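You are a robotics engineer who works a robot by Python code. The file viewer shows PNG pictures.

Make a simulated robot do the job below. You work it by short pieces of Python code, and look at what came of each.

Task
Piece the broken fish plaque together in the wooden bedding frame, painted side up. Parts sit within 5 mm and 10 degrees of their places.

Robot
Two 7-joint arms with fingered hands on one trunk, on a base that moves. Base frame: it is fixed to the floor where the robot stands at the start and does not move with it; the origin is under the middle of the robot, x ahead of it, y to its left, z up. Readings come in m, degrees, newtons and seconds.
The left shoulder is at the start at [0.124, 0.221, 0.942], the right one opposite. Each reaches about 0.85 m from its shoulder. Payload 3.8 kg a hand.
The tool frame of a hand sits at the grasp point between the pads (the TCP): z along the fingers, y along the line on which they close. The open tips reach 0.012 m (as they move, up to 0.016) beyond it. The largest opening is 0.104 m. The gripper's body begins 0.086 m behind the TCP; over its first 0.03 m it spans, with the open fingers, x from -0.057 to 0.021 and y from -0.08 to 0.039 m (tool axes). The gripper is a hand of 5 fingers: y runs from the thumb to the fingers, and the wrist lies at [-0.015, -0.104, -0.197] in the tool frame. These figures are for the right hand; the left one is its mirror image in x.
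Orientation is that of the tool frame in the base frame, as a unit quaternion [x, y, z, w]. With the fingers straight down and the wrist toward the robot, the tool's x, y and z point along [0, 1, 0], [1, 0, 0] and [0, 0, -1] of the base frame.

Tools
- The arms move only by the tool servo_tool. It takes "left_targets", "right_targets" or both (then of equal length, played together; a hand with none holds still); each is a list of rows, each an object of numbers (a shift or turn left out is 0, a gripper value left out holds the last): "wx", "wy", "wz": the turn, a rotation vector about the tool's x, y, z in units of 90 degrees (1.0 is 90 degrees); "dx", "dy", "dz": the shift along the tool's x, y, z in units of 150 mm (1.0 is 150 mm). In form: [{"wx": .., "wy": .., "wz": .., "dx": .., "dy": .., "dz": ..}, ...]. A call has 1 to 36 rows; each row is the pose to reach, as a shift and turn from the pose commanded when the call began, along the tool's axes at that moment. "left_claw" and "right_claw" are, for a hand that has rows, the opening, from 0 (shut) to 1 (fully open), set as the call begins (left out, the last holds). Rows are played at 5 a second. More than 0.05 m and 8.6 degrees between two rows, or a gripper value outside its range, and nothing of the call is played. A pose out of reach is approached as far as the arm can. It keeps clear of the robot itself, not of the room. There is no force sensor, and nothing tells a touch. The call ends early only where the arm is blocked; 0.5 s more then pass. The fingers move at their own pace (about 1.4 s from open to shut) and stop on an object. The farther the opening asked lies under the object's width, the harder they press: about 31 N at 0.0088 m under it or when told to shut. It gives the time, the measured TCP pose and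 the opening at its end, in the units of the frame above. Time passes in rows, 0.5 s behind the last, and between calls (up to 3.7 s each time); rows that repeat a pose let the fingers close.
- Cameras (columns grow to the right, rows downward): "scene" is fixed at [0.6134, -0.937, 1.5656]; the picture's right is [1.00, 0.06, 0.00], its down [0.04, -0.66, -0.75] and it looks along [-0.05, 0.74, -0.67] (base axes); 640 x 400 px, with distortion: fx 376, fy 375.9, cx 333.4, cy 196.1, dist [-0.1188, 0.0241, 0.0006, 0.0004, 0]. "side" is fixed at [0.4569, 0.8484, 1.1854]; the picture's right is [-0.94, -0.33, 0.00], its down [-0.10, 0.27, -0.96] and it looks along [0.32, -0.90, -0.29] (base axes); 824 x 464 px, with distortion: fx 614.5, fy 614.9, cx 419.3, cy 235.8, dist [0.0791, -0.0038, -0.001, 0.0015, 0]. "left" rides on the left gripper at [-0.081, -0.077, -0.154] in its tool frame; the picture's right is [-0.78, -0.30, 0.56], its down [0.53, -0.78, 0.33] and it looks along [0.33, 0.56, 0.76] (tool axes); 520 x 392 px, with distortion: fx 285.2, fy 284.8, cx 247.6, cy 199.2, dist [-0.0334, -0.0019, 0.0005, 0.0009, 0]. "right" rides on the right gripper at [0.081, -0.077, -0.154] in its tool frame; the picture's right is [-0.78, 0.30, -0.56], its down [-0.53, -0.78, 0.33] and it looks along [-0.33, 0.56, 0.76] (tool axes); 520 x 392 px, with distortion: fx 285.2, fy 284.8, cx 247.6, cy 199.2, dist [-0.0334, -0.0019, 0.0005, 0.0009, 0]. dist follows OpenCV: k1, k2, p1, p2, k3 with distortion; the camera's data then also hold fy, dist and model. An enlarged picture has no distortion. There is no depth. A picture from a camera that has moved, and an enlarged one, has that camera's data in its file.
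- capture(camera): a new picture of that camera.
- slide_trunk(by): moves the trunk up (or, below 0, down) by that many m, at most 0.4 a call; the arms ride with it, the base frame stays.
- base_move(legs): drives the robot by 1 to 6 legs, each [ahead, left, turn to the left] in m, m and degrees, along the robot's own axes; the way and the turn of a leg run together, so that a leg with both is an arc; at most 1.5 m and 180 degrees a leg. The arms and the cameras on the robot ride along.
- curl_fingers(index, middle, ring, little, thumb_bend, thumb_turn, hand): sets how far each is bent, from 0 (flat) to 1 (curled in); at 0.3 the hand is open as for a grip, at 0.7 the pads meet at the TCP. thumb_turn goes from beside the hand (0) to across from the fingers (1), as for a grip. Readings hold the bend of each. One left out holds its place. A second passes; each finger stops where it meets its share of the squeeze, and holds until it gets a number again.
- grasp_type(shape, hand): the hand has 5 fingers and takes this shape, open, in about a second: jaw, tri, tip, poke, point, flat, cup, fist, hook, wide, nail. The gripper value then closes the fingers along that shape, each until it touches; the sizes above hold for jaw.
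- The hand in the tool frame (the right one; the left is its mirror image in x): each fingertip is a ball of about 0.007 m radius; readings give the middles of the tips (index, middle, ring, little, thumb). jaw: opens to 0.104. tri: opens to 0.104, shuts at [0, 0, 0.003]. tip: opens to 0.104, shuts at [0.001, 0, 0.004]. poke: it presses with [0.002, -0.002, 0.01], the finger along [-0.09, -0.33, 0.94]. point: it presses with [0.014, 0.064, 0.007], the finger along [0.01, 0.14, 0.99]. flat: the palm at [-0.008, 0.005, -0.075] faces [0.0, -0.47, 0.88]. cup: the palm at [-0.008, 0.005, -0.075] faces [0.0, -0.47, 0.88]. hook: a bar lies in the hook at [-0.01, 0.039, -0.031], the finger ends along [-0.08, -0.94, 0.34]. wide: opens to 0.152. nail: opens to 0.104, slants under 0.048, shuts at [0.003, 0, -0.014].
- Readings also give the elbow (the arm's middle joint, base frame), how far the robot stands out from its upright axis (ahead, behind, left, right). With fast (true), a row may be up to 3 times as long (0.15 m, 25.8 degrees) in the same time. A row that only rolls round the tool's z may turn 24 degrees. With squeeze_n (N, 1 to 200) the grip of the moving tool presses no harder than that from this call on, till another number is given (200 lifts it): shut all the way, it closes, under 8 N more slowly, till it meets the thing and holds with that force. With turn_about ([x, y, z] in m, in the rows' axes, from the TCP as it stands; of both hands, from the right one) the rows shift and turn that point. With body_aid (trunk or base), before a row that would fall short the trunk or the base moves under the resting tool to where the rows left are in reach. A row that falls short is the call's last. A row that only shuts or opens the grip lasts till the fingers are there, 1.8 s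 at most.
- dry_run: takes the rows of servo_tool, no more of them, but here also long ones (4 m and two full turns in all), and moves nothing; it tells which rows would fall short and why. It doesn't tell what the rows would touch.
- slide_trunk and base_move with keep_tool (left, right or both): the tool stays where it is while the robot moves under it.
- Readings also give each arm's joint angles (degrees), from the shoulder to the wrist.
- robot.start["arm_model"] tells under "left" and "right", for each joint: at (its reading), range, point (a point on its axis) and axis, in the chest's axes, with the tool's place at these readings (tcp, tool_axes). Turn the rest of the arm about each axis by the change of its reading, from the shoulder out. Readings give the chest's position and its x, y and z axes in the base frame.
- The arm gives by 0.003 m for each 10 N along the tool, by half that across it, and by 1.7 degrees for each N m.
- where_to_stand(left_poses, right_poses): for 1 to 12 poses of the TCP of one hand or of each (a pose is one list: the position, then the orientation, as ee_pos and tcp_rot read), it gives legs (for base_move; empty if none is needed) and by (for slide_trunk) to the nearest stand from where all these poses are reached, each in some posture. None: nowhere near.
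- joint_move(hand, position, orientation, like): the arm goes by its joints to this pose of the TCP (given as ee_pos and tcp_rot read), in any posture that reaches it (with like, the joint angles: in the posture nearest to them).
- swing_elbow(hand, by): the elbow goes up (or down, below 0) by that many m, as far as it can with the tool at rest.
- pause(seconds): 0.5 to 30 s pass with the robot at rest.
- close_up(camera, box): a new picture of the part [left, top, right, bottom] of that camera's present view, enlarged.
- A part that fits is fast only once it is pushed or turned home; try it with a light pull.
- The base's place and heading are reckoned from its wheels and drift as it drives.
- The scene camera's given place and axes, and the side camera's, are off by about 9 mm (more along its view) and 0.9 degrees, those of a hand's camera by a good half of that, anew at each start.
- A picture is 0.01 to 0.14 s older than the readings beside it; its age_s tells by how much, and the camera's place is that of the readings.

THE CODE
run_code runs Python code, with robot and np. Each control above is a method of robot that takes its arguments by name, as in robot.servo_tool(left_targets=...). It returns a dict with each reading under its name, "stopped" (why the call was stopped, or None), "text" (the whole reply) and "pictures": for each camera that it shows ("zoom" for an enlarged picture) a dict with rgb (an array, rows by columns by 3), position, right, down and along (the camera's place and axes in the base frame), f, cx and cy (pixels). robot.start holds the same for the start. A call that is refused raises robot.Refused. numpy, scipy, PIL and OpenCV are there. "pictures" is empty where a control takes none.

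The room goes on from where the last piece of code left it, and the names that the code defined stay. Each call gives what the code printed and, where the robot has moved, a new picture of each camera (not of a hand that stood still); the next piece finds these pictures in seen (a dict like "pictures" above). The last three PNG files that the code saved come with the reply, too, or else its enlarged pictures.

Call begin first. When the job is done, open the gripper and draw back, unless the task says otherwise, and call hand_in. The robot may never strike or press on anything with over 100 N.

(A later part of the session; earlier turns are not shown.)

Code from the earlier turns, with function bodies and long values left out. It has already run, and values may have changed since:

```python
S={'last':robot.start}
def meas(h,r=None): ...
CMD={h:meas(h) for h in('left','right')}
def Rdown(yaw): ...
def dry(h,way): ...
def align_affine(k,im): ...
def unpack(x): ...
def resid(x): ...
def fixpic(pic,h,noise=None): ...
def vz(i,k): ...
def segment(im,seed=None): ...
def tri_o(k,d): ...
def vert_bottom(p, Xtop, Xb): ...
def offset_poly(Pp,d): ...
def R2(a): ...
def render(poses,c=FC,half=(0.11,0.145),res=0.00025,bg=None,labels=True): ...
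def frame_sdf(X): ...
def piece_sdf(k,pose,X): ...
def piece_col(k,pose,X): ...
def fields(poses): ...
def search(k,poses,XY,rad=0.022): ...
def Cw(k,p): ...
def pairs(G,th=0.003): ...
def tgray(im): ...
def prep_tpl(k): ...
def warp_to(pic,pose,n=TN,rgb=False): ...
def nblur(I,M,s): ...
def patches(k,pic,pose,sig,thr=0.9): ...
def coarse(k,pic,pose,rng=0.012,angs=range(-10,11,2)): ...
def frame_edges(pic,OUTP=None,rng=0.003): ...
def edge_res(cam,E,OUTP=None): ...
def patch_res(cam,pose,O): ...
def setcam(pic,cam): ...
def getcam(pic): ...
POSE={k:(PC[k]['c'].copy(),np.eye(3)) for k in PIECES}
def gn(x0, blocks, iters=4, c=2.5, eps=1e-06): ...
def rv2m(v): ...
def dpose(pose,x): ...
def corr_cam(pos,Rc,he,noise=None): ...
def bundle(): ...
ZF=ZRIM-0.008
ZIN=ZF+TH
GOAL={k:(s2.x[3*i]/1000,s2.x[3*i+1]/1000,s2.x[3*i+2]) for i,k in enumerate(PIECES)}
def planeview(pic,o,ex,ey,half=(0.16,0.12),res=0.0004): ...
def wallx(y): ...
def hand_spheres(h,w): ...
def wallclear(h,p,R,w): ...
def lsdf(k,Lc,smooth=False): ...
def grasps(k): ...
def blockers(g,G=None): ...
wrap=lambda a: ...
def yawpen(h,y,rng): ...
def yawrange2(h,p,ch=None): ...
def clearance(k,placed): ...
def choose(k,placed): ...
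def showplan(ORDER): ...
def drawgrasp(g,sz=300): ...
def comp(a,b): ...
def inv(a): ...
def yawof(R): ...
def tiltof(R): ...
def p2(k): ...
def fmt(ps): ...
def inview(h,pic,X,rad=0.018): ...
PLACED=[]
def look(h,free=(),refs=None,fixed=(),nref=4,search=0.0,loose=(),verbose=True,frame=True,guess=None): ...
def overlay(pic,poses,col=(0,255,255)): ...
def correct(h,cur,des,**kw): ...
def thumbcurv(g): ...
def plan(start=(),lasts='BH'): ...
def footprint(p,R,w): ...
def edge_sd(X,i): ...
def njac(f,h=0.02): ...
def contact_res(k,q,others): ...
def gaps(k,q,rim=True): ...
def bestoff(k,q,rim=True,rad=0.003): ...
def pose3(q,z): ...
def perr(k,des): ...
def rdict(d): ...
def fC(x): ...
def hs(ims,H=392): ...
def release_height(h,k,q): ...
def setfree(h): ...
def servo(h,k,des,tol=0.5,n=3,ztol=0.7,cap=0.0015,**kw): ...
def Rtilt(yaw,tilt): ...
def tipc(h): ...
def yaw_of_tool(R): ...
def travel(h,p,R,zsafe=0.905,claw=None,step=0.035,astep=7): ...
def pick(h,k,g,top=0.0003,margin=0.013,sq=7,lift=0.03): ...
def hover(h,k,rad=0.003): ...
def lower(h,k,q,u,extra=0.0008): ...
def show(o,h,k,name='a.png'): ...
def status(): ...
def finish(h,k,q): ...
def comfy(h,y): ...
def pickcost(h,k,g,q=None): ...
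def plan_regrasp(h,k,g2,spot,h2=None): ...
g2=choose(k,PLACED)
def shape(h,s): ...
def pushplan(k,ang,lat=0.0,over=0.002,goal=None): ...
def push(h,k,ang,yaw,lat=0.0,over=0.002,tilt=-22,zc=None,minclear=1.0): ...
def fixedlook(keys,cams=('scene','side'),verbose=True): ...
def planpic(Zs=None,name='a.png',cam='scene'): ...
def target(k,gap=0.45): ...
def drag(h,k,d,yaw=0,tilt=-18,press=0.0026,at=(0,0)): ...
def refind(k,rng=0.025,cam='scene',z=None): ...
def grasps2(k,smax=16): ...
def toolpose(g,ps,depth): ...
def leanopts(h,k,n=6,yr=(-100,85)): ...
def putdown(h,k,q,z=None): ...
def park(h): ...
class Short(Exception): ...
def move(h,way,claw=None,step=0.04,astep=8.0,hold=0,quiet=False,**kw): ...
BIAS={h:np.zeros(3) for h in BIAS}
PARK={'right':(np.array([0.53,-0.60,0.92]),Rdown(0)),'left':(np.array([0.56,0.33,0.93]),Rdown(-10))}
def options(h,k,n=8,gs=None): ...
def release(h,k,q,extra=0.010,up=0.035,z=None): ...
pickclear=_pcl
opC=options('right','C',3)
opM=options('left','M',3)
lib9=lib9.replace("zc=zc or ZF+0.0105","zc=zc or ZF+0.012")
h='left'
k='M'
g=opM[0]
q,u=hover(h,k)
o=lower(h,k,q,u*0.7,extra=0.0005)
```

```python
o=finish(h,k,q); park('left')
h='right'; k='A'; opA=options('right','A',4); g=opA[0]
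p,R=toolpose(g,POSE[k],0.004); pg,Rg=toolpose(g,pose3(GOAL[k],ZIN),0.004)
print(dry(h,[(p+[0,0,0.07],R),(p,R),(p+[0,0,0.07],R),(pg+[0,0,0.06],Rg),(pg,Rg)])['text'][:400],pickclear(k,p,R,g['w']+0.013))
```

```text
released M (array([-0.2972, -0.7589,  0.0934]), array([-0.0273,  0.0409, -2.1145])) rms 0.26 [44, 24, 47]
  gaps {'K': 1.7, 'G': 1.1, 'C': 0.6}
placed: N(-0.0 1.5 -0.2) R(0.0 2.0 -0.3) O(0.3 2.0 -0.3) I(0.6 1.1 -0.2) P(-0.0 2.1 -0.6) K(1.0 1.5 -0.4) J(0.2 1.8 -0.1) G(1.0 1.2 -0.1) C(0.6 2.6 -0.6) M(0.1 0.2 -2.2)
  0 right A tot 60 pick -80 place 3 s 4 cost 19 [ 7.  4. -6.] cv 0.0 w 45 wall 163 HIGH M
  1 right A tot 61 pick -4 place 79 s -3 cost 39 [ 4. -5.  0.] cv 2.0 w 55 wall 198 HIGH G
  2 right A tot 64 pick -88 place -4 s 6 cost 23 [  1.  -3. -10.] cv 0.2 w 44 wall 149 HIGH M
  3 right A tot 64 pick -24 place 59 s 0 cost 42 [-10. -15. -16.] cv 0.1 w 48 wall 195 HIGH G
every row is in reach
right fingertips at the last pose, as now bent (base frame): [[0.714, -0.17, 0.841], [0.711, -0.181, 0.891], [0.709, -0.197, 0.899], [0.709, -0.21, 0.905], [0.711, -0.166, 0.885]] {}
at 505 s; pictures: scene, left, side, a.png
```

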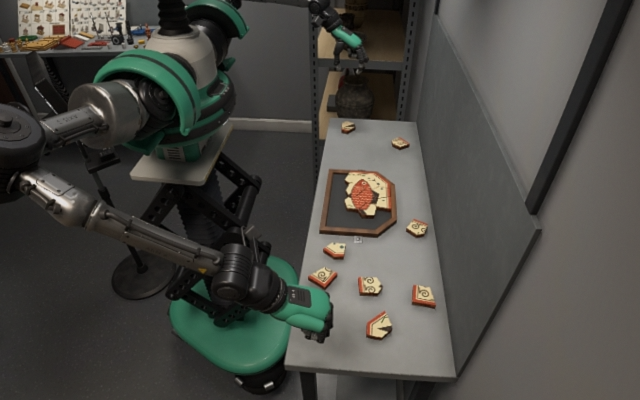

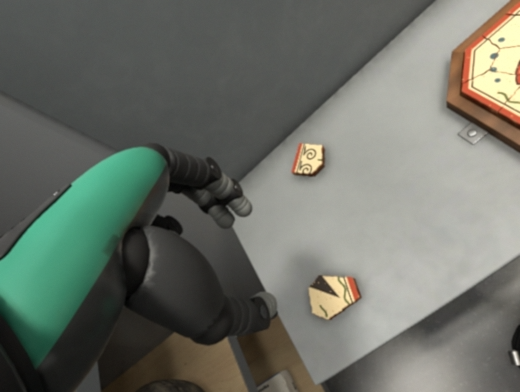

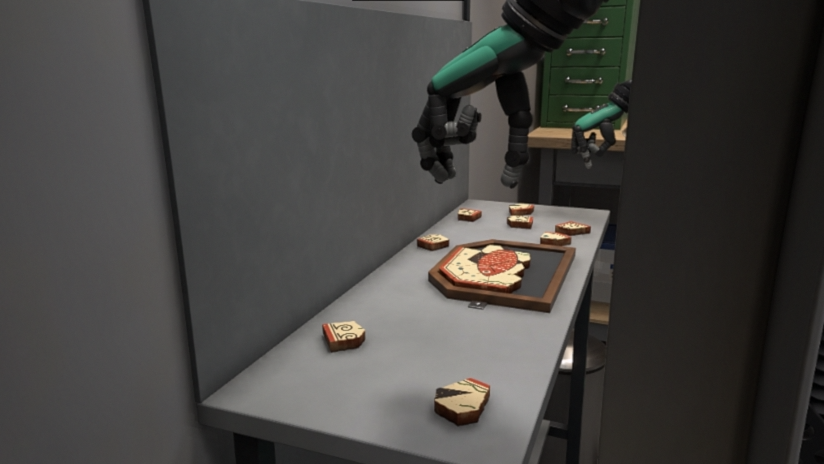

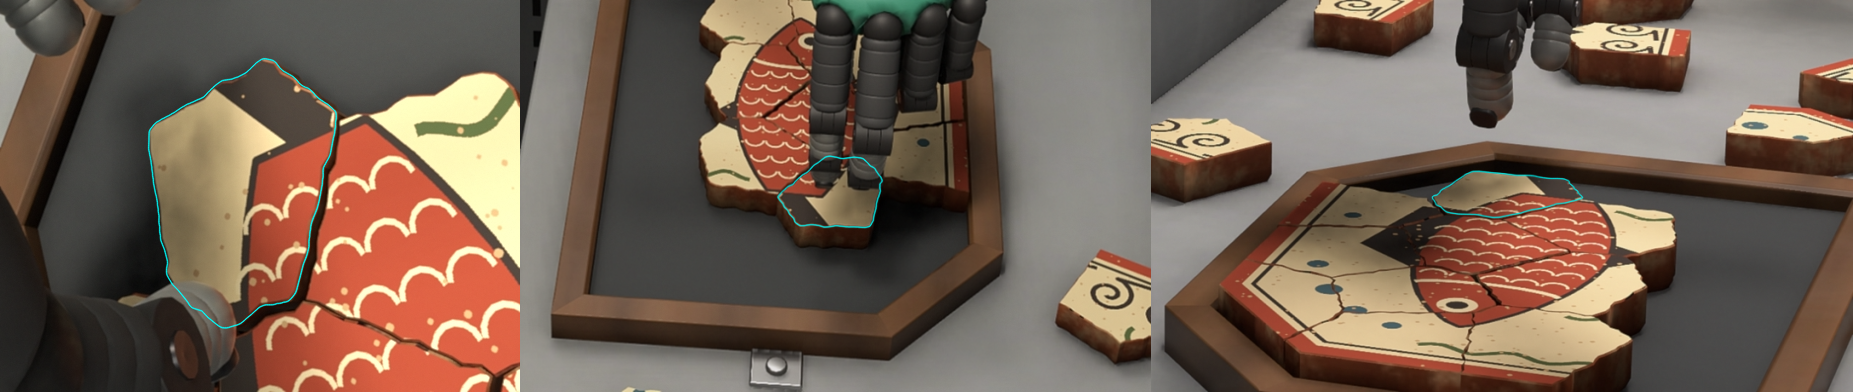

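```python
push('right','M',95,45,over=0.0008)
travel('right',np.array([0.62,-0.40,0.93]),Rdown(-20))
fixedlook(['M','C','K','G'])
o=pick(h,k,g,top=0.0002)
q,u=hover(h,k)
o=lower(h,k,q,u*0.7,extra=0.0005); show(o,h,k)
```

```text
push M dir 95 face normal 85 travel after touch 1.8 {}
  e [-0.8  1.1  0.4] tip [2.5 0.  3. ] -> [2.5 0.  3. ] end err [ 0.2 -2.6 -0.6]
placed: N(-0.0 1.5 -0.2) R(0.0 2.0 -0.3) O(0.3 2.0 -0.3) I(0.6 1.1 -0.2) P(-0.0 2.1 -0.6) K(1.0 1.5 -0.5) J(0.2 1.8 -0.1) G(1.0 1.3 -0.1) C(0.5 2.6 -0.5) M(0.0 0.4 -2.1)
pick A yaw -80 w 44.6 wall 163 {}
  hover err [-0.8 -0.6  0.6] (591.1 -307.3 836.2 | yaw -0.0 tilt 0.0 -0.0) 47 q [80.6, 38.5, -106.3, 110.5, 57.1, -106.1, 156.8]
  above err [ 0.1 -0.9 14.5]
  at grasp err [-0.8 -0.1  1.9]
  at grasp err [-0.6 -0.1  0.1]
  lifted (591.2 -305.8 867.0 | yaw 2.7 tilt -0.2 0.0) inh [-3.9 -3.5 -0. ] w 0.0393 n 32 [[8.0, 26.0, 4.0], [-9.0, 25.0, 4.0], [1.0, -29.0, 3.0]]
target A [ 0.4     0.9    -0.2788] need 12.1 M off [ 1.5 -2.5] clr 1.9 {'G': 0.7, 'M': 0.2, '#2': 0.3, '#3': 1.2}
  hover (array([ 0.7385,  1.4537, -2.6581]), array([ 0.1318,  0.188 , -0.3038])) inh [-3.7 -3.3  0.4] q [88.2, 29.7, -112.5, 97.9, 40.6, -59.2, 89.4] rms 0.29 {}
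  servo A err [0.  0.4 0.7] [ 0.2  0.2 -0.3] n [42, 34, 51] rms 0.48 sd 0.06 defl [0.1 0.4 0.7] inh [-3.7 -3.3  0.3] {}
  servo A err [ 0.3 -0.3  0. ] [-0.3 -0.3  0.2] n [42, 34, 52] rms 0.78 sd 0.06 defl [ 0.3 -0.3 -0. ] inh [-3.7 -3.3  0.3] {}
  servo A err [0.5 0.  0.4] [-0.3 -0.3  0.2] n [42, 34, 50] rms 0.62 sd 0.06 defl [ 0.6 -0.1  0.4] inh [-3.7 -3.3  0.3] {}
  servo A err [0.5 0.  0.3] [-0.3 -0.3  0.2] n [43, 34, 50] rms 0.63 sd 0.06 defl [ 1.  -0.1  0.7] inh [-3.7 -3.3  0.3] {}
  gaps {'G': 0.5, 'M': 0.6, '#2': -0.1, '#3': 0.9}
at 536 s; pictures: scene, right, side, a.png
```

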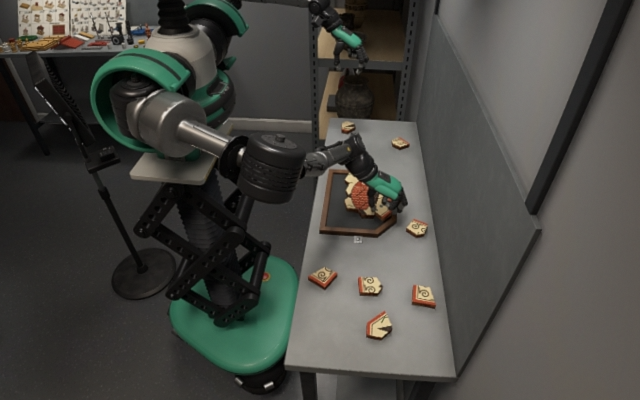

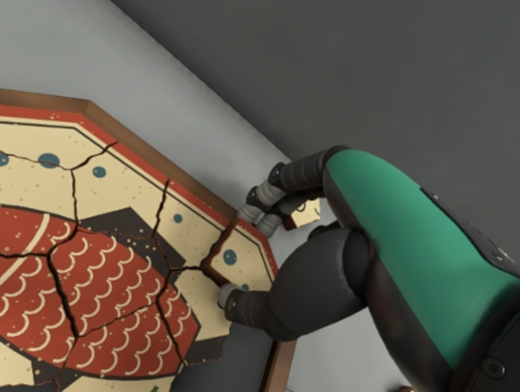

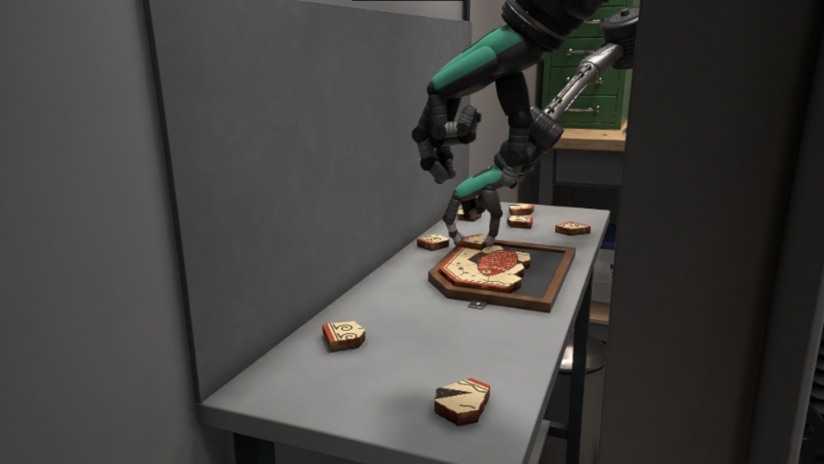

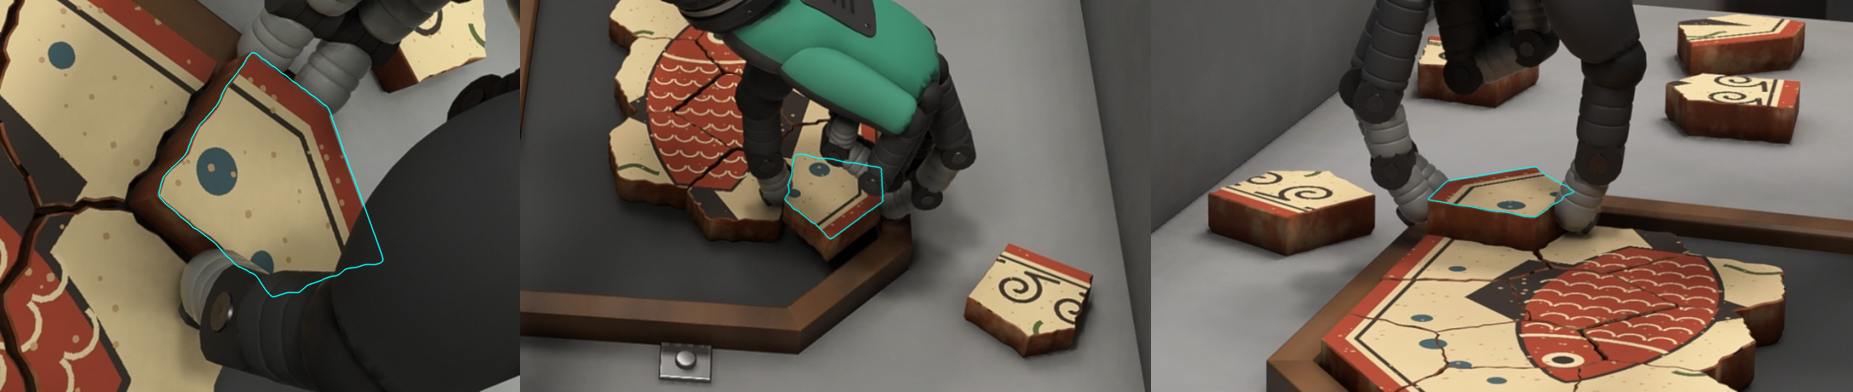

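```python
o=finish(h,k,q)
def push(h,k,ang,yaw,lat=0.0,over=0.001,tilt=-22,zc=None,minclear=1.0,goal=None):
    a,b,cl=pushplan(k,ang,lat,over,goal); assert cl>=minclear
    R=Rtilt(yaw,tilt); zc=zc or ZF+0.012; tp=tipc(h); P_=lambda xy,z:np.r_[xy,z]-R@tp
    if S['last'][h+'_shape']!='poke':
        if CMD[h][0][2]<0.9: move(h,[(np.r_[CMD[h][0][:2],0.9],CMD[h][1])],quiet=True)
        shape(h,'poke')
    r=travel(h,P_(a,ZIN+0.018)-BIAS[h],R,zsafe=0.885)
    o=look(h,verbose=False,nref=3); e=o['tcp'][0]-CMD[h][0]
    d=(b-a)/np.linalg.norm(b-a); a2=a+d*0.002
    move(h,[(P_(a,ZIN+0.016)-e,R),(P_(a,zc)-e,R,0.006),(P_(a,zc)-e,R),(P_(a2,zc)-e,R,0.001)],hold=2,quiet=True)
    o=look(h,verbose=False,nref=3); e2=o['tcp'][0]-CMD[h][0]; tp=0.5*tp+0.5*np.array(S['last'][h+'_fingertips'][0])
    move(h,[(P_(b,zc)-e2,R,0.001)],hold=3,quiet=True)
    t=meas(h); tip2=np.array(S['last'][h+'_fingertips'][0]); print('  e',np.round(e*1000,1),np.round(e2*1000,1),'tip',np.round(tip2*1000,1),'end err',np.round((t[0]+t[1]@tip2-np.r_[b,zc])*1000,1))
    move(h,[(P_(a,zc)-e2,R,0.003),(P_(a,zc+0.035)-e2,R,0.01)],hold=1,quiet=True)
push('right','M',92,45,lat=0.002,over=0.0015)
travel('right',np.array([0.66,-0.44,0.93]),Rdown(-20))
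fixedlook(['M','C','K','G','A'])
opE=options('right','E',4); opL=options('left','L',5)
```

```text
released A (array([-0.3877,  0.2913,  0.0903]), array([ 0.0426, -0.0398, -0.7988])) rms 0.29 [58, 64, 64]
  gaps {'G': 0.8, 'M': -0.0, '#2': 0.5, '#3': 1.5}
placed: N(-0.0 1.5 -0.2) R(0.0 2.0 -0.3) O(0.3 2.0 -0.3) I(0.6 1.1 -0.2) P(-0.0 2.1 -0.6) K(0.9 1.6 -0.4) J(0.1 1.9 -0.1) G(1.1 1.7 -0.2) C(0.5 2.6 -0.5) M(-0.0 0.4 -2.1) A(0.0 1.2 -1.1)
push M dir 92 face normal 105 travel after touch 1.7 {}
  e [ 0.2 -0.1  0.1] [-0.3 -0.7  0.3] tip [2.5 0.3 3.5] end err [ 0.6 -1.4 -1. ]
placed: N(-0.0 1.5 -0.2) R(0.0 2.0 -0.3) O(0.3 2.0 -0.3) I(0.6 1.1 -0.2) P(-0.0 2.1 -0.6) K(1.0 1.5 -0.4) J(0.1 1.9 -0.1) G(1.1 1.7 -0.2) C(0.5 2.6 -0.5) M(-0.1 1.7 -1.9) A(0.0 1.2 -1.1)
  0 right E tot 32 pick -48 place 91 s 0 cost 8 [-5.  3. -3.] cv 0.0 w 45 wall 97 HIGH M
  1 right E tot 42 pick -172 place -32 s 3 cost 20 [10. 10. -2.] cv -0.0 w 54 wall -28 
  2 right E tot 46 pick -40 place 99 s 0 cost 20 [ 13.   1. -10.] cv 0.0 w 45 wall 92 HIGH M
  3 right E tot 49 pick -56 place 83 s 3 cost 21 [-11.  -3.   5.] cv 0.0 w 45 wall 98 HIGH MA
  0 left L tot 16 pick -44 place -25 s 2 cost 16 [-1.  3. -2.] cv 0.8 w 55 wall 201 
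  1 left L tot 26 pick -52 place -33 s 4 cost 24 [ -3. -13.   2.] cv -0.5 w 55 wall 197 
  2 left L tot 38 pick 12 place 30 s 3 cost 15 [-4. -5. -1.] cv -0.5 w 51 wall 195 HIGH MC
  3 left L tot 43 pick -60 place -41 s -7 cost 41 [ -3. -16.  10.] cv 0.7 w 59 wall 204 
  4 left L tot 44 pick -104 place -85 s -2 cost 14 [ 6.  3. -3.] cv 0.2 w 65 wall 171 HIGH C
at 554 s; pictures: scene, right, side, a.png
```

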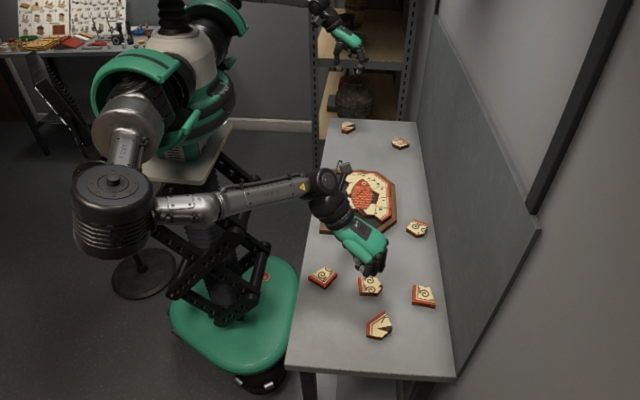

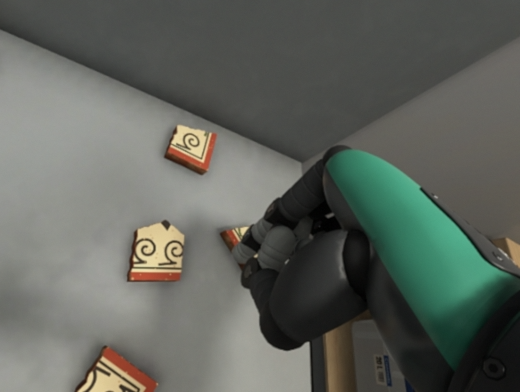

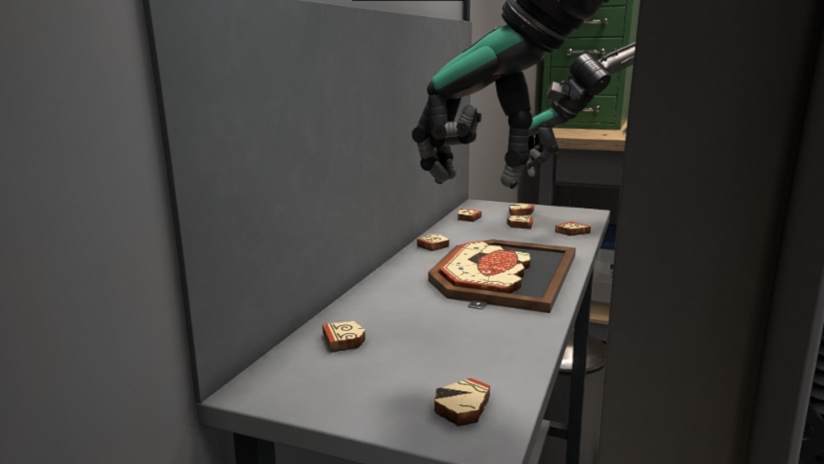

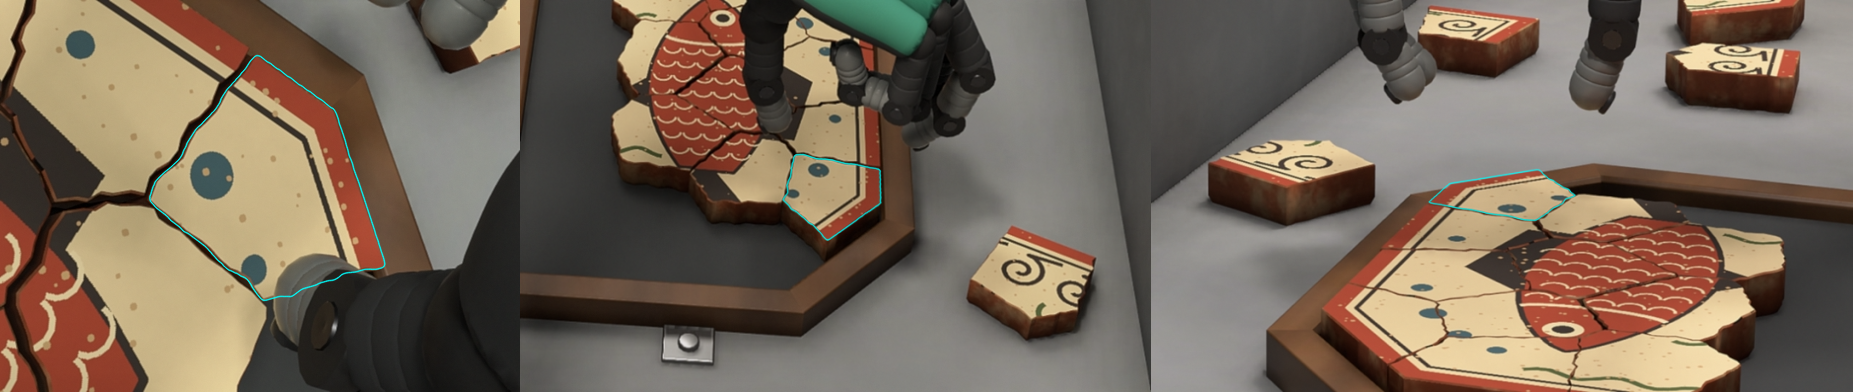

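```python
h='right'; k='E'; g=opE[0]
p,R=toolpose(g,POSE[k],0.004); pg,Rg=toolpose(g,pose3(GOAL[k],ZIN),0.004)
d=dry(h,[(p+[0,0,0.07],R),(p,R),(p+[0,0,0.07],R),(pg+[0,0,0.06],Rg),(pg,Rg)])['text']; print(d[:200]); assert 'every row' in d
o=pick(h,k,g,top=0.0002)
q,u=hover(h,k)
o=lower(h,k,q,u*0.7,extra=0.0005); show(o,h,k)
```

```text
every row is in reach
right fingertips at the last pose, as now bent (base frame): [[0.672, -0.208, 0.841], [0.684, -0.211, 0.891], [0.7, -0.214, 0.899], [0.712, -0.216, 0.906], [0.669, -0.212, 0.885]
pick E yaw -48 w 44.6 wall 96 {}
  hover err [-0.2 -1.   2.6] (694.3 -515.0 836.2 | yaw 0.0 tilt 0.0 -0.0) 73 q [94.4, 66.2, -120.1, 101.8, 42.3, -64.9, 104.6]
  above err [-1.3 -0.8 13.6]
  at grasp err [1.2 0.3 0.3]
  at grasp err [0.2 0.7 1. ]
  at grasp err [ 0.6 -0.1 -0.4]
  lifted (692.9 -514.3 866.3 | yaw -0.0 tilt 0.9 -0.6) inh [-0.4 -2.9 -0.4] w 0.04 n 52 [[8.0, 26.0, 4.0], [-9.0, 27.0, 4.0], [1.0, -29.0, 2.0]]
target E [-0.1     0.8     0.0161] need 12.5 M off [-1.5 -2.5] clr 2.9 {'M': 0.9, 'A': 0.4, '#3': 1.4, '#4': 1.6}
  hover (array([-1.9626,  0.2643, -0.4015]), array([ 0.48  , -0.1084, -0.0099])) inh [-0.6 -3.6 -0.3] q [85.6, 41.6, -107.6, 86.9, 120.9, -44.2, -65.4] rms 0.35 {}
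  servo E err [ 1.2 -0.  -1.6] [ 0.  -0.2  0.5] n [60, 31, 15] rms 0.34 sd 0.06 defl [ 1.1 -0.1 -1.4] inh [-0.7 -3.5 -0.1] {}
  servo E err [0.1 1.  0. ] [ 0.  -0.2  0.5] n [61, 29, 15] rms 0.36 sd 0.07 defl [ 0.9  0.9 -1.1] inh [-0.7 -3.5 -0.2] {}
  servo E err [ 0.3 -0.2 -0.7] [-0.   0.3  0.2] n [61, 31, 15] rms 0.33 sd 0.07 defl [ 0.3 -0.2 -0.7] inh [-0.7 -3.5 -0.1] {}
  servo E err [ 1.1 -0.1  0.1] [-0.   1.2  1.2] n [60, 31, 15] rms 0.37 sd 0.07 defl [ 1.1 -0.4 -0. ] inh [-0.9 -3.3  0.1] {}
  servo E err [0.2 0.9 0.2] [-0.3  0.1 -1.3] n [60, 29, 17] rms 0.42 sd 0.07 defl [ 1.7  0.4 -0. ] inh [-0.3 -3.1 -0.1] {}
  servo E err [-0.5 -1.  -0.4] [ 0.2  0.2 -0.3] n [61, 32, 14] rms 0.34 sd 0.06 defl [ 0.5 -0.8 -0.3] inh [-0.4 -3.1 -0. ] {}
  gaps {'M': 1.9, 'A': 1.4, '#3': 1.0, '#4': 0.7}
at 576 s; pictures: scene, right, side, a.png
```

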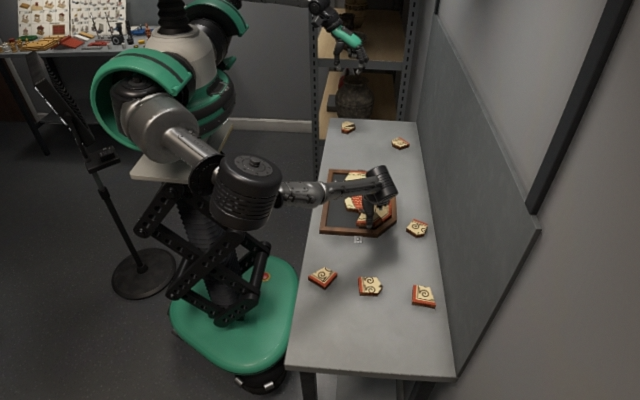

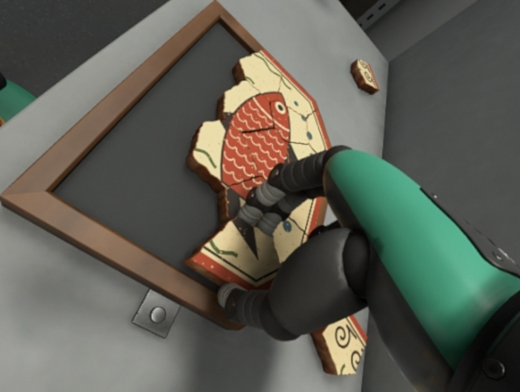

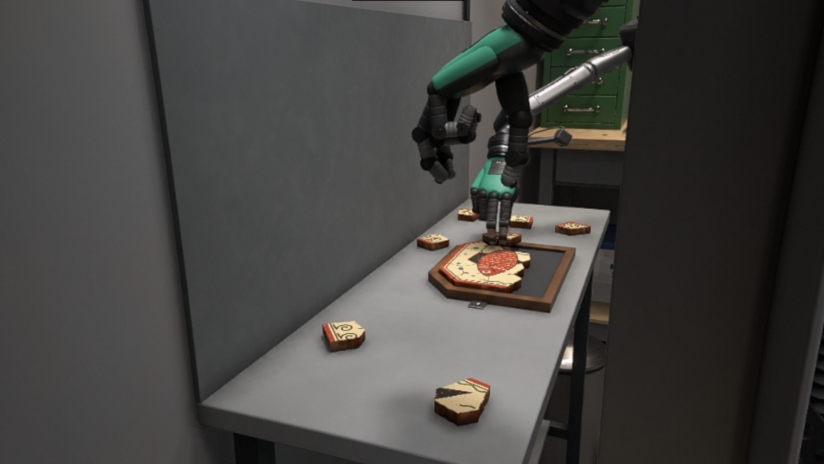

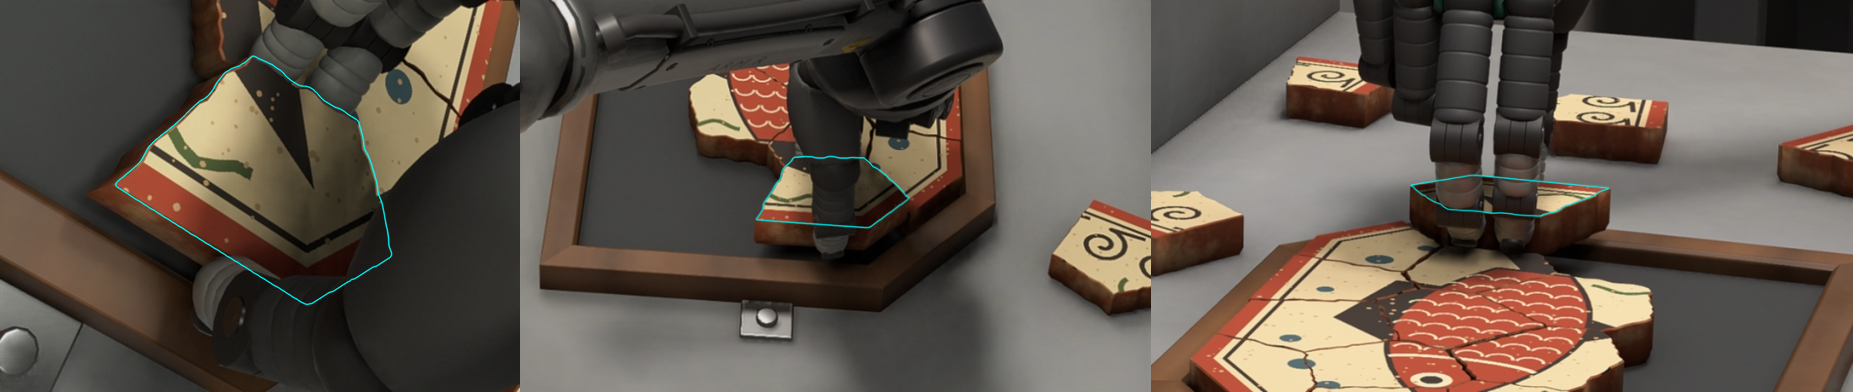

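```python
o=finish(h,k,q)
push('right','E',5,20,lat=0.0,over=0.002)
park('right')
fixedlook(['M','E','A','G','C'])
opL=options('left','L',5)
```

```text
released E (array([-0.4349, -0.4594,  0.0525]), array([ 0.0807,  0.026 , -1.0745])) rms 0.32 [62, 55, 63]
  gaps {'M': 1.2, 'A': 1.9, '#3': 1.1, '#4': 1.0}
placed: N(-0.0 1.5 -0.2) R(0.0 2.0 -0.3) O(0.3 2.0 -0.3) I(0.6 1.1 -0.2) P(-0.0 2.1 -0.6) K(1.0 1.5 -0.4) J(0.1 1.9 -0.1) G(1.1 1.7 -0.2) C(0.6 2.4 -0.6) M(-0.0 1.5 -1.9) A(0.6 1.6 0.4) E(-0.6 0.3 -1.1)
push E dir 5 face normal -25 travel after touch 3.0 {}
  e [-0.6  1.   1.7] [-0.  -0.6  0.6] tip [ 3.2 -1.8  1.6] end err [-3.4  0.5  1.3]
placed: N(-0.0 1.5 -0.2) R(0.0 2.0 -0.3) O(0.3 2.0 -0.3) I(0.6 1.1 -0.2) P(-0.0 2.1 -0.6) K(1.0 1.5 -0.4) J(0.1 1.9 -0.1) G(1.1 1.6 -0.2) C(0.6 2.5 -0.6) M(-0.1 1.6 -1.9) A(0.7 1.6 0.4) E(1.5 -0.2 1.1)
  0 left L tot 36 pick -44 place -25 s 2 cost 16 [-1.  3. -2.] cv 0.8 w 55 wall 201 HIGH E
  1 left L tot 38 pick 12 place 30 s 3 cost 15 [-4. -5. -1.] cv -0.5 w 51 wall 195 HIGH MCE
  2 left L tot 44 pick -104 place -85 s -2 cost 14 [ 6.  3. -3.] cv 0.2 w 65 wall 171 HIGH C
  3 left L tot 46 pick -52 place -33 s 4 cost 24 [ -3. -13.   2.] cv -0.5 w 55 wall 197 HIGH E
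  4 left L tot 51 pick -112 place -93 s 3 cost 16 [-2. -3. -2.] cv -0.8 w 63 wall 150 HIGH C
at 596 s; pictures: scene, right, side, a.png
```

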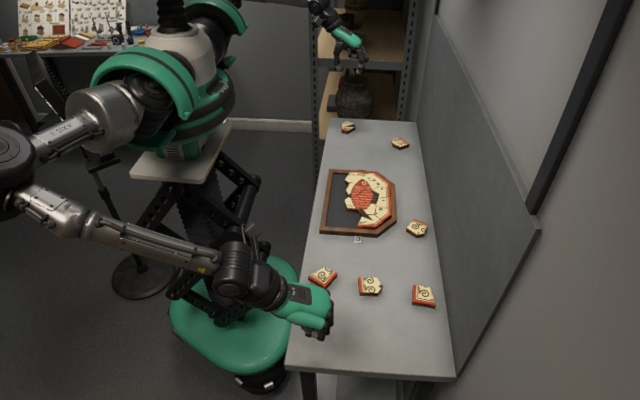

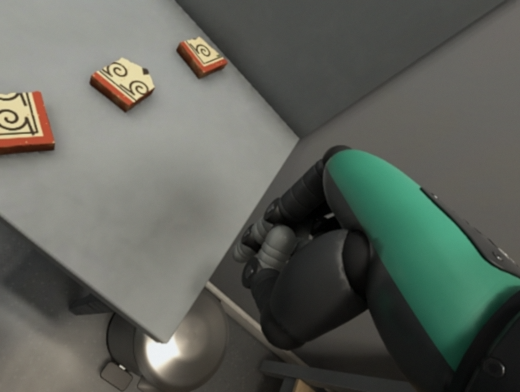

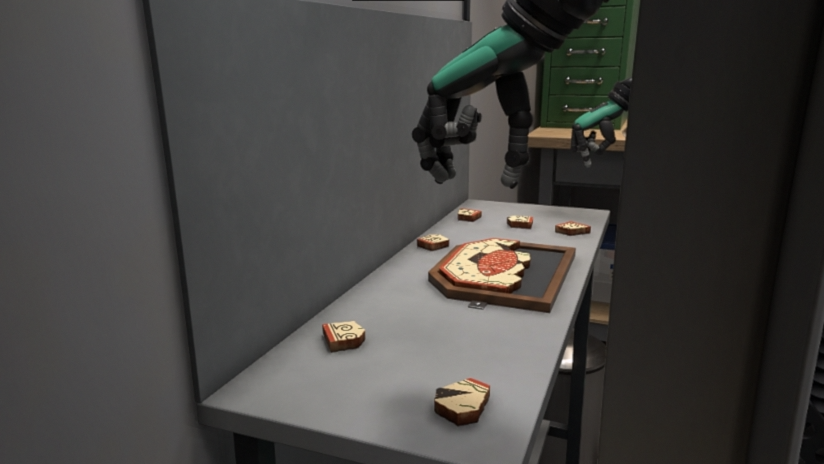

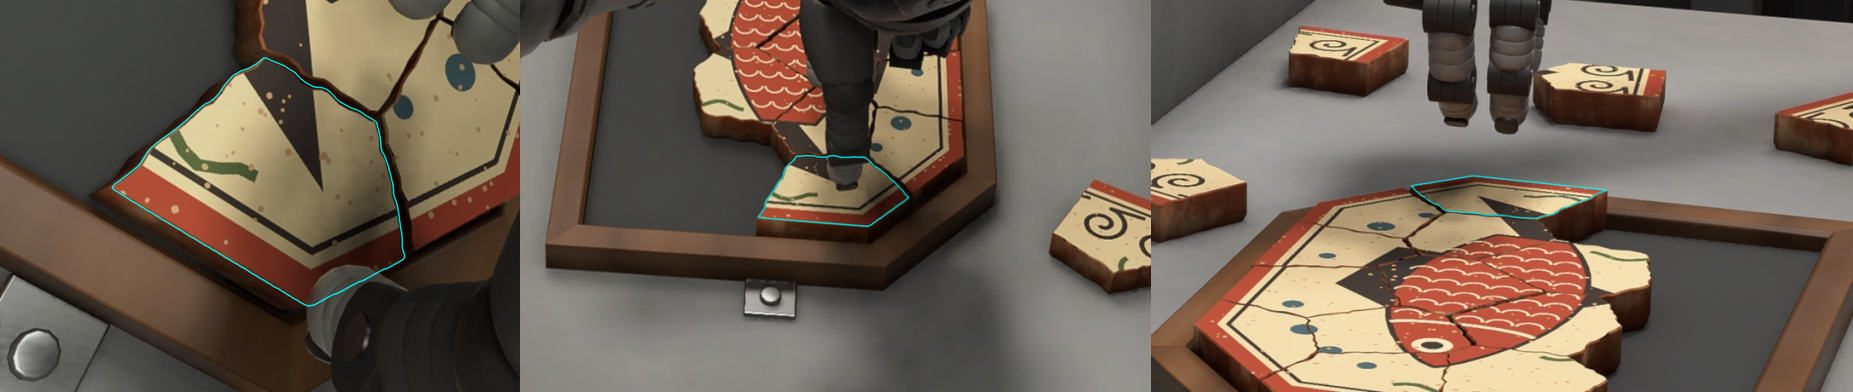

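```python
h='left'; k='L'; g=opL[1]
p,R=toolpose(g,POSE[k],0.004); pg,Rg=toolpose(g,pose3(GOAL[k],ZIN),0.004)
d=dry(h,[(p+[0,0,0.07],R),(p,R),(p+[0,0,0.07],R),(pg+[0,0,0.06],Rg),(pg,Rg)])['text']; print(d[:200]); assert 'every row' in d
o=pick(h,k,g,top=0.0002)
q,u=hover(h,k)
o=lower(h,k,q,u*0.7,extra=0.0005); show(o,h,k)
```

```text
every row is in reach
left fingertips at the last pose, as now bent (base frame): [[0.661, -0.18, 0.838], [0.654, -0.165, 0.838], [0.61, -0.172, 0.898], [0.603, -0.163, 0.904], [0.598, -0.207, 0.839]]
pick L yaw 12 w 51.5 wall 195 {}
  hover err [-1.4 -2.   0.6] (602.7 303.5 836.2 | yaw -0.0 tilt -0.0 -0.0) 90 q [50.7, 93.7, -80.7, 116.3, 36.5, -35.7, 66.5]
  above err [ 1.2  1.5 15.6]
  at grasp err [-1.2  3.2 -0.2]
  at grasp err [-0.5 -0.4  0.3]
  lifted (599.9 302.0 865.3 | yaw 0.2 tilt -0.4 -0.7) inh [-3.  -5.7  0.4] w 0.0455 n 75 [[-8.0, 29.0, 4.0], [8.0, 29.0, 4.0], [0.0, -33.0, 3.0]]
target L [-0.2     0.7     0.0626] need 12.0 M off [-2.5 -1.5] clr 3.0 {'C': 2.0, 'M': 0.4, 'E': 2.0, '#4': 1.6}
  hover (array([ 1.2288,  0.5226, -1.2391]), array([0.7916, 0.7837, 0.5392])) inh [-3.2 -5.   1.2] q [59.0, 4.2, -85.0, 89.4, 21.5, -105.0, 108.2] rms 0.29 {}
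  servo L err [1.1 0.8 0.3] [ 0.1  0.  -0.2] n [71, 73, 72] rms 0.30 sd 0.04 defl [1.1 0.7 0.3] inh [-3.2 -5.   1.2] {}
  servo L err [-1.1 -0.5  0.1] [-0.5  0.1 -0.4] n [71, 74, 60] rms 0.29 sd 0.04 defl [ 0.1 -0.2 -0.1] inh [-2.9 -5.2  0.8] {}
  servo L err [-0.8 -0.6 -0.1] [0.1 0.1 0.1] n [70, 70, 74] rms 0.45 sd 0.04 defl [-0.8 -0.5 -0.2] inh [-3.  -5.3  0.7] {}
  servo L err [0.2 0.2 0. ] [0.5 0.1 0.2] n [70, 73, 73] rms 0.33 sd 0.04 defl [0.1 0.1 0. ] inh [-2.9 -5.6  0.8] {}
  gaps {'C': 1.7, 'M': 0.2, 'E': 1.9, '#4': 1.8}
at 614 s; pictures: scene, left, side, a.png
```

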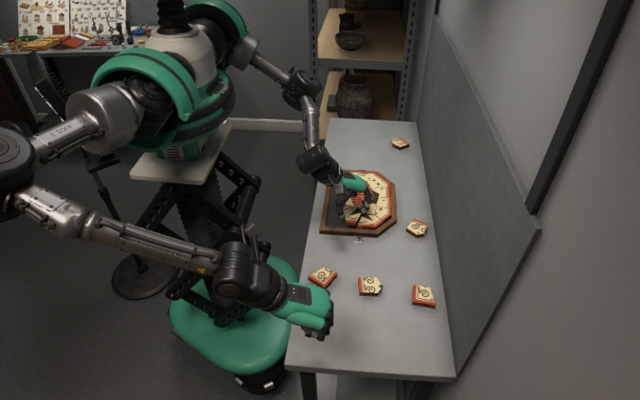

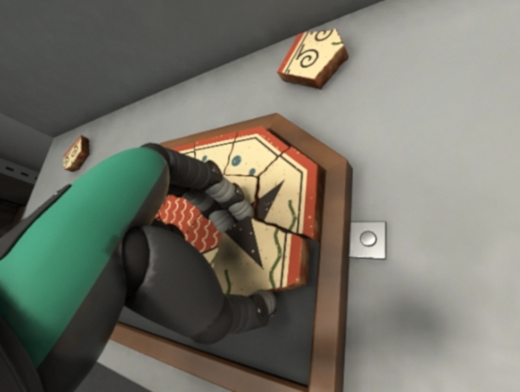

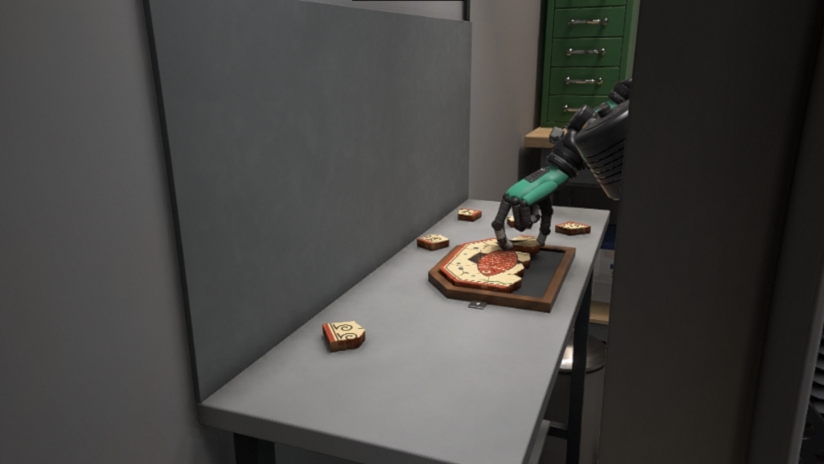

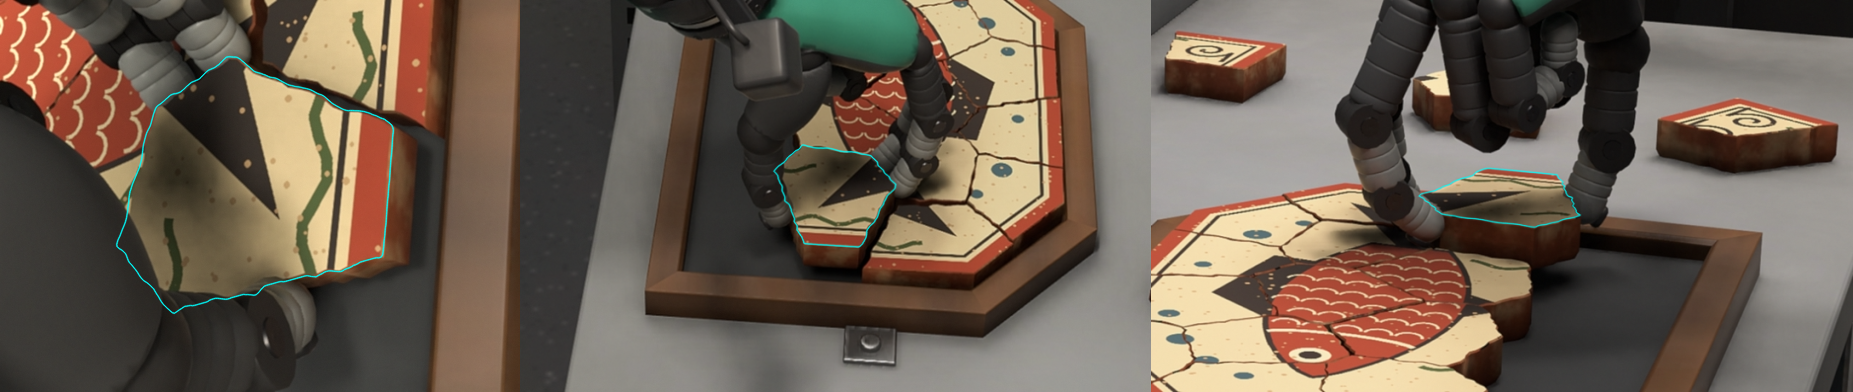

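```python
o=finish(h,k,q); park('left')
push('right','L',10,20,lat=-0.003,over=0.002)
push('right','P',0,30,lat=0.003,over=0.0015)
park('right')
fixedlook(PLACED); planpic(name='b.png')
opB=options('right','B',5); opBl=options('left','B',3)
```

```text
released L (array([-2.8291,  2.0648,  0.068 ]), array([-0.0057, -0.0176,  0.283 ])) rms 0.33 [72, 78, 80]
  gaps {'C': 0.0, 'M': 2.7, 'E': 5.3, '#4': 3.6}
placed: N(-0.0 1.5 -0.2) R(0.0 2.0 -0.3) O(0.3 2.0 -0.3) I(0.6 1.1 -0.2) P(-0.0 2.1 -0.6) K(1.0 1.5 -0.4) J(0.1 1.9 -0.1) G(1.1 1.6 -0.2) C(0.6 2.5 -0.6) M(1.1 2.1 -2.6) A(0.8 1.5 -0.1) E(1.4 -0.2 1.0) L(-3.0 2.8 0.3)
push L dir 10 face normal 14 travel after touch 5.2 {}
  e [ 1.  -2.  -0.4] [-0.1 -1.2  1.2] tip [1.4 1.3 3. ] end err [ 1.5 -2.  -1.2]
push P dir 0 face normal -24 travel after touch 2.5 {}
  e [ 0.5  0.1 -2. ] [ 0.2 -0.8 -0.5] tip [ 3.1 -1.2  2.3] end err [-1.   1.3 -0.4]
placed: N(-0.0 1.5 -0.2) R(0.2 2.0 -0.1) O(0.5 2.0 -0.3) I(0.5 1.3 -0.3) P(1.8 1.9 -0.3) K(1.0 1.5 -0.3) J(0.2 1.8 -0.1) G(1.3 1.7 -0.4) C(0.6 2.2 -0.4) M(1.5 2.3 -0.9) A(0.8 1.6 -0.1) E(1.4 -0.2 1.1) L(2.1 2.8 -0.6)
  0 right B tot 30 pick -124 place 87 s 3 cost 8 [-2. -1.  2.] cv 0.0 w 49 wall 141 
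  1 right B tot 38 pick -116 place 95 s 0 cost 16 [6. 7. 5.] cv -1.2 w 48 wall 148 
  2 right B tot 42 pick -132 place 79 s 0 cost 20 [-10.  -9.  12.] cv -0.3 w 49 wall 141 
  3 right B tot 57 pick -108 place 103 s 0 cost 29 [ 15.  14. -18.] cv 0.5 w 49 wall 154 
  4 right B tot 57 pick -140 place 71 s -1 cost 36 [-17. -17.  22.] cv 0.1 w 52 wall 141 
  0 left B tot 76 pick 152 place 3 s -1 cost 36 [21. 12. -5.] cv -0.2 w 45 wall 119 HIGH I
  1 left B tot 80 pick -144 place 67 s -4 cost 46 [-20. -22.  26.] cv 0.1 w 53 wall 119 
  2 left B tot 93 pick -152 place 59 s 2 cost 65 [-29. -30.  17.] cv 1.2 w 60 wall 104
at 646 s; pictures: scene, left, side, a.png, b.png
```

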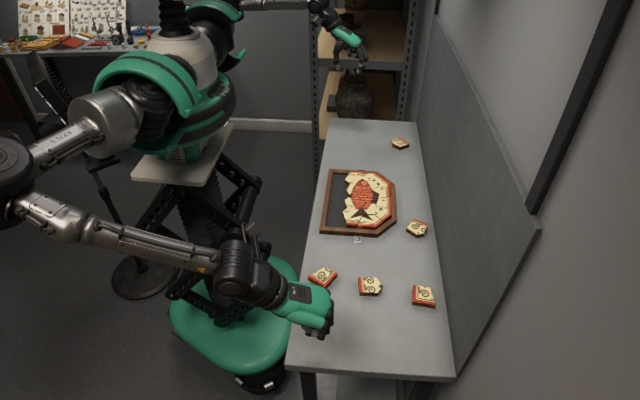

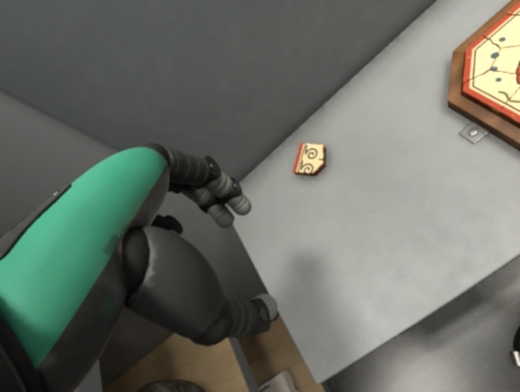

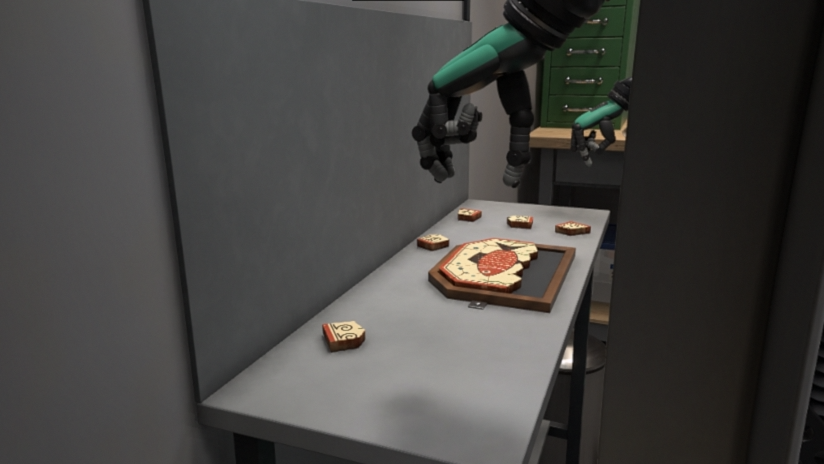

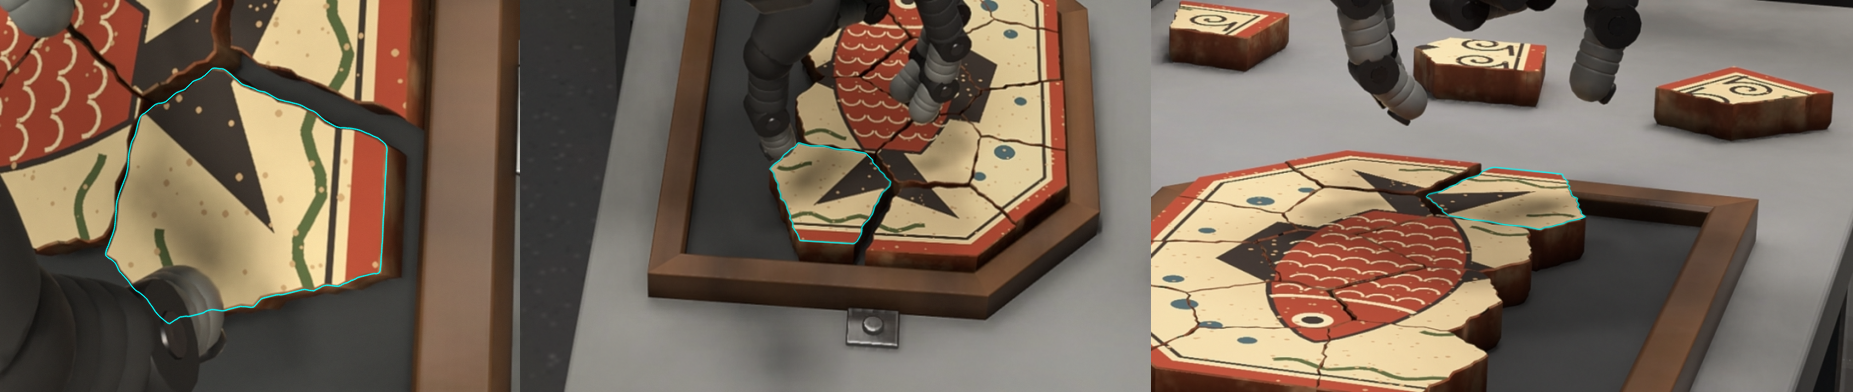

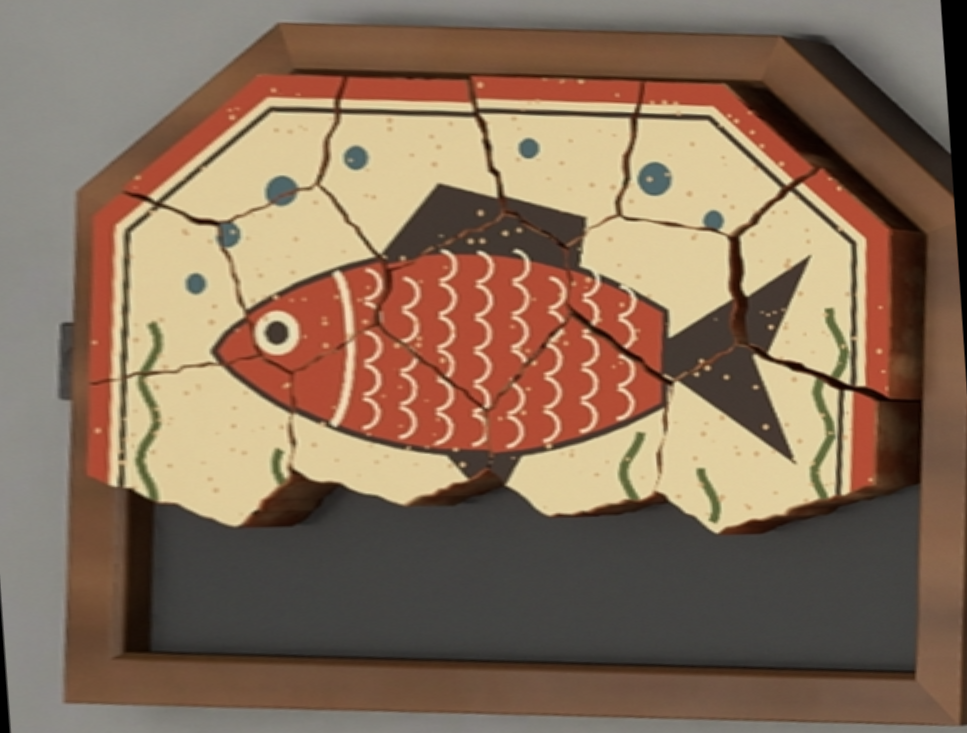

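```python
q=p2('L'); push('right','L',-62,-10,lat=-0.003,over=0.0002,goal=(q[0]+0.0003,q[1]-0.0018,q[2]))
travel('right',np.array([0.60,-0.42,0.93]),Rdown(20))
fixedlook(['L','E','M','A','C'])
h='right'; k='B'; g2=opB[0]
g1,qs=plan_regrasp(h,k,g2,(0.60,-0.50))
```

```text
push L dir -62 face normal -27 travel after touch 1.6 {'C': -3.3}
Traceback (most recent call last):
  File "code85", line 2, in <module>
    q=p2('L'); push('right','L',-62,-10,lat=-0.003,over=0.0002,goal=(q[0]+0.0003,q[1]-0.0018,q[2]))
               ~~~~^^^^^^^^^^^^^^^^^^^^^^^^^^^^^^^^^^^^^^^^^^^^^^^^^^^^^^^^^^^^^^^^^^^^^^^^^^^^^^^^
  File "code80", line 4, in push
    a,b,cl=pushplan(k,ang,lat,over,goal); assert cl>=minclear
                                                 ^^^^^^^^^^^^
AssertionError
at 646 s; pictures: none, as the robot has not moved
```

```python
gl=(q[0]+0.0003,q[1]-0.0018,q[2])
for ang,lat in ((-50,-0.003),(-45,-0.003),(-50,-0.006),(-55,-0.008),(-60,-0.009)): pushplan('L',ang,lat,0.0002,gl)
```

```text
push L dir -50 face normal -35 travel after touch 1.6 {'C': 4.4}
push L dir -45 face normal -25 travel after touch 1.2 {}
push L dir -50 face normal -22 travel after touch 1.4 {}
push L dir -55 face normal -27 travel after touch 1.4 {}
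push L dir -60 face normal -38 travel after touch 1.8 {'C': 4.0}
at 646 s; pictures: none, as the robot has not moved
```

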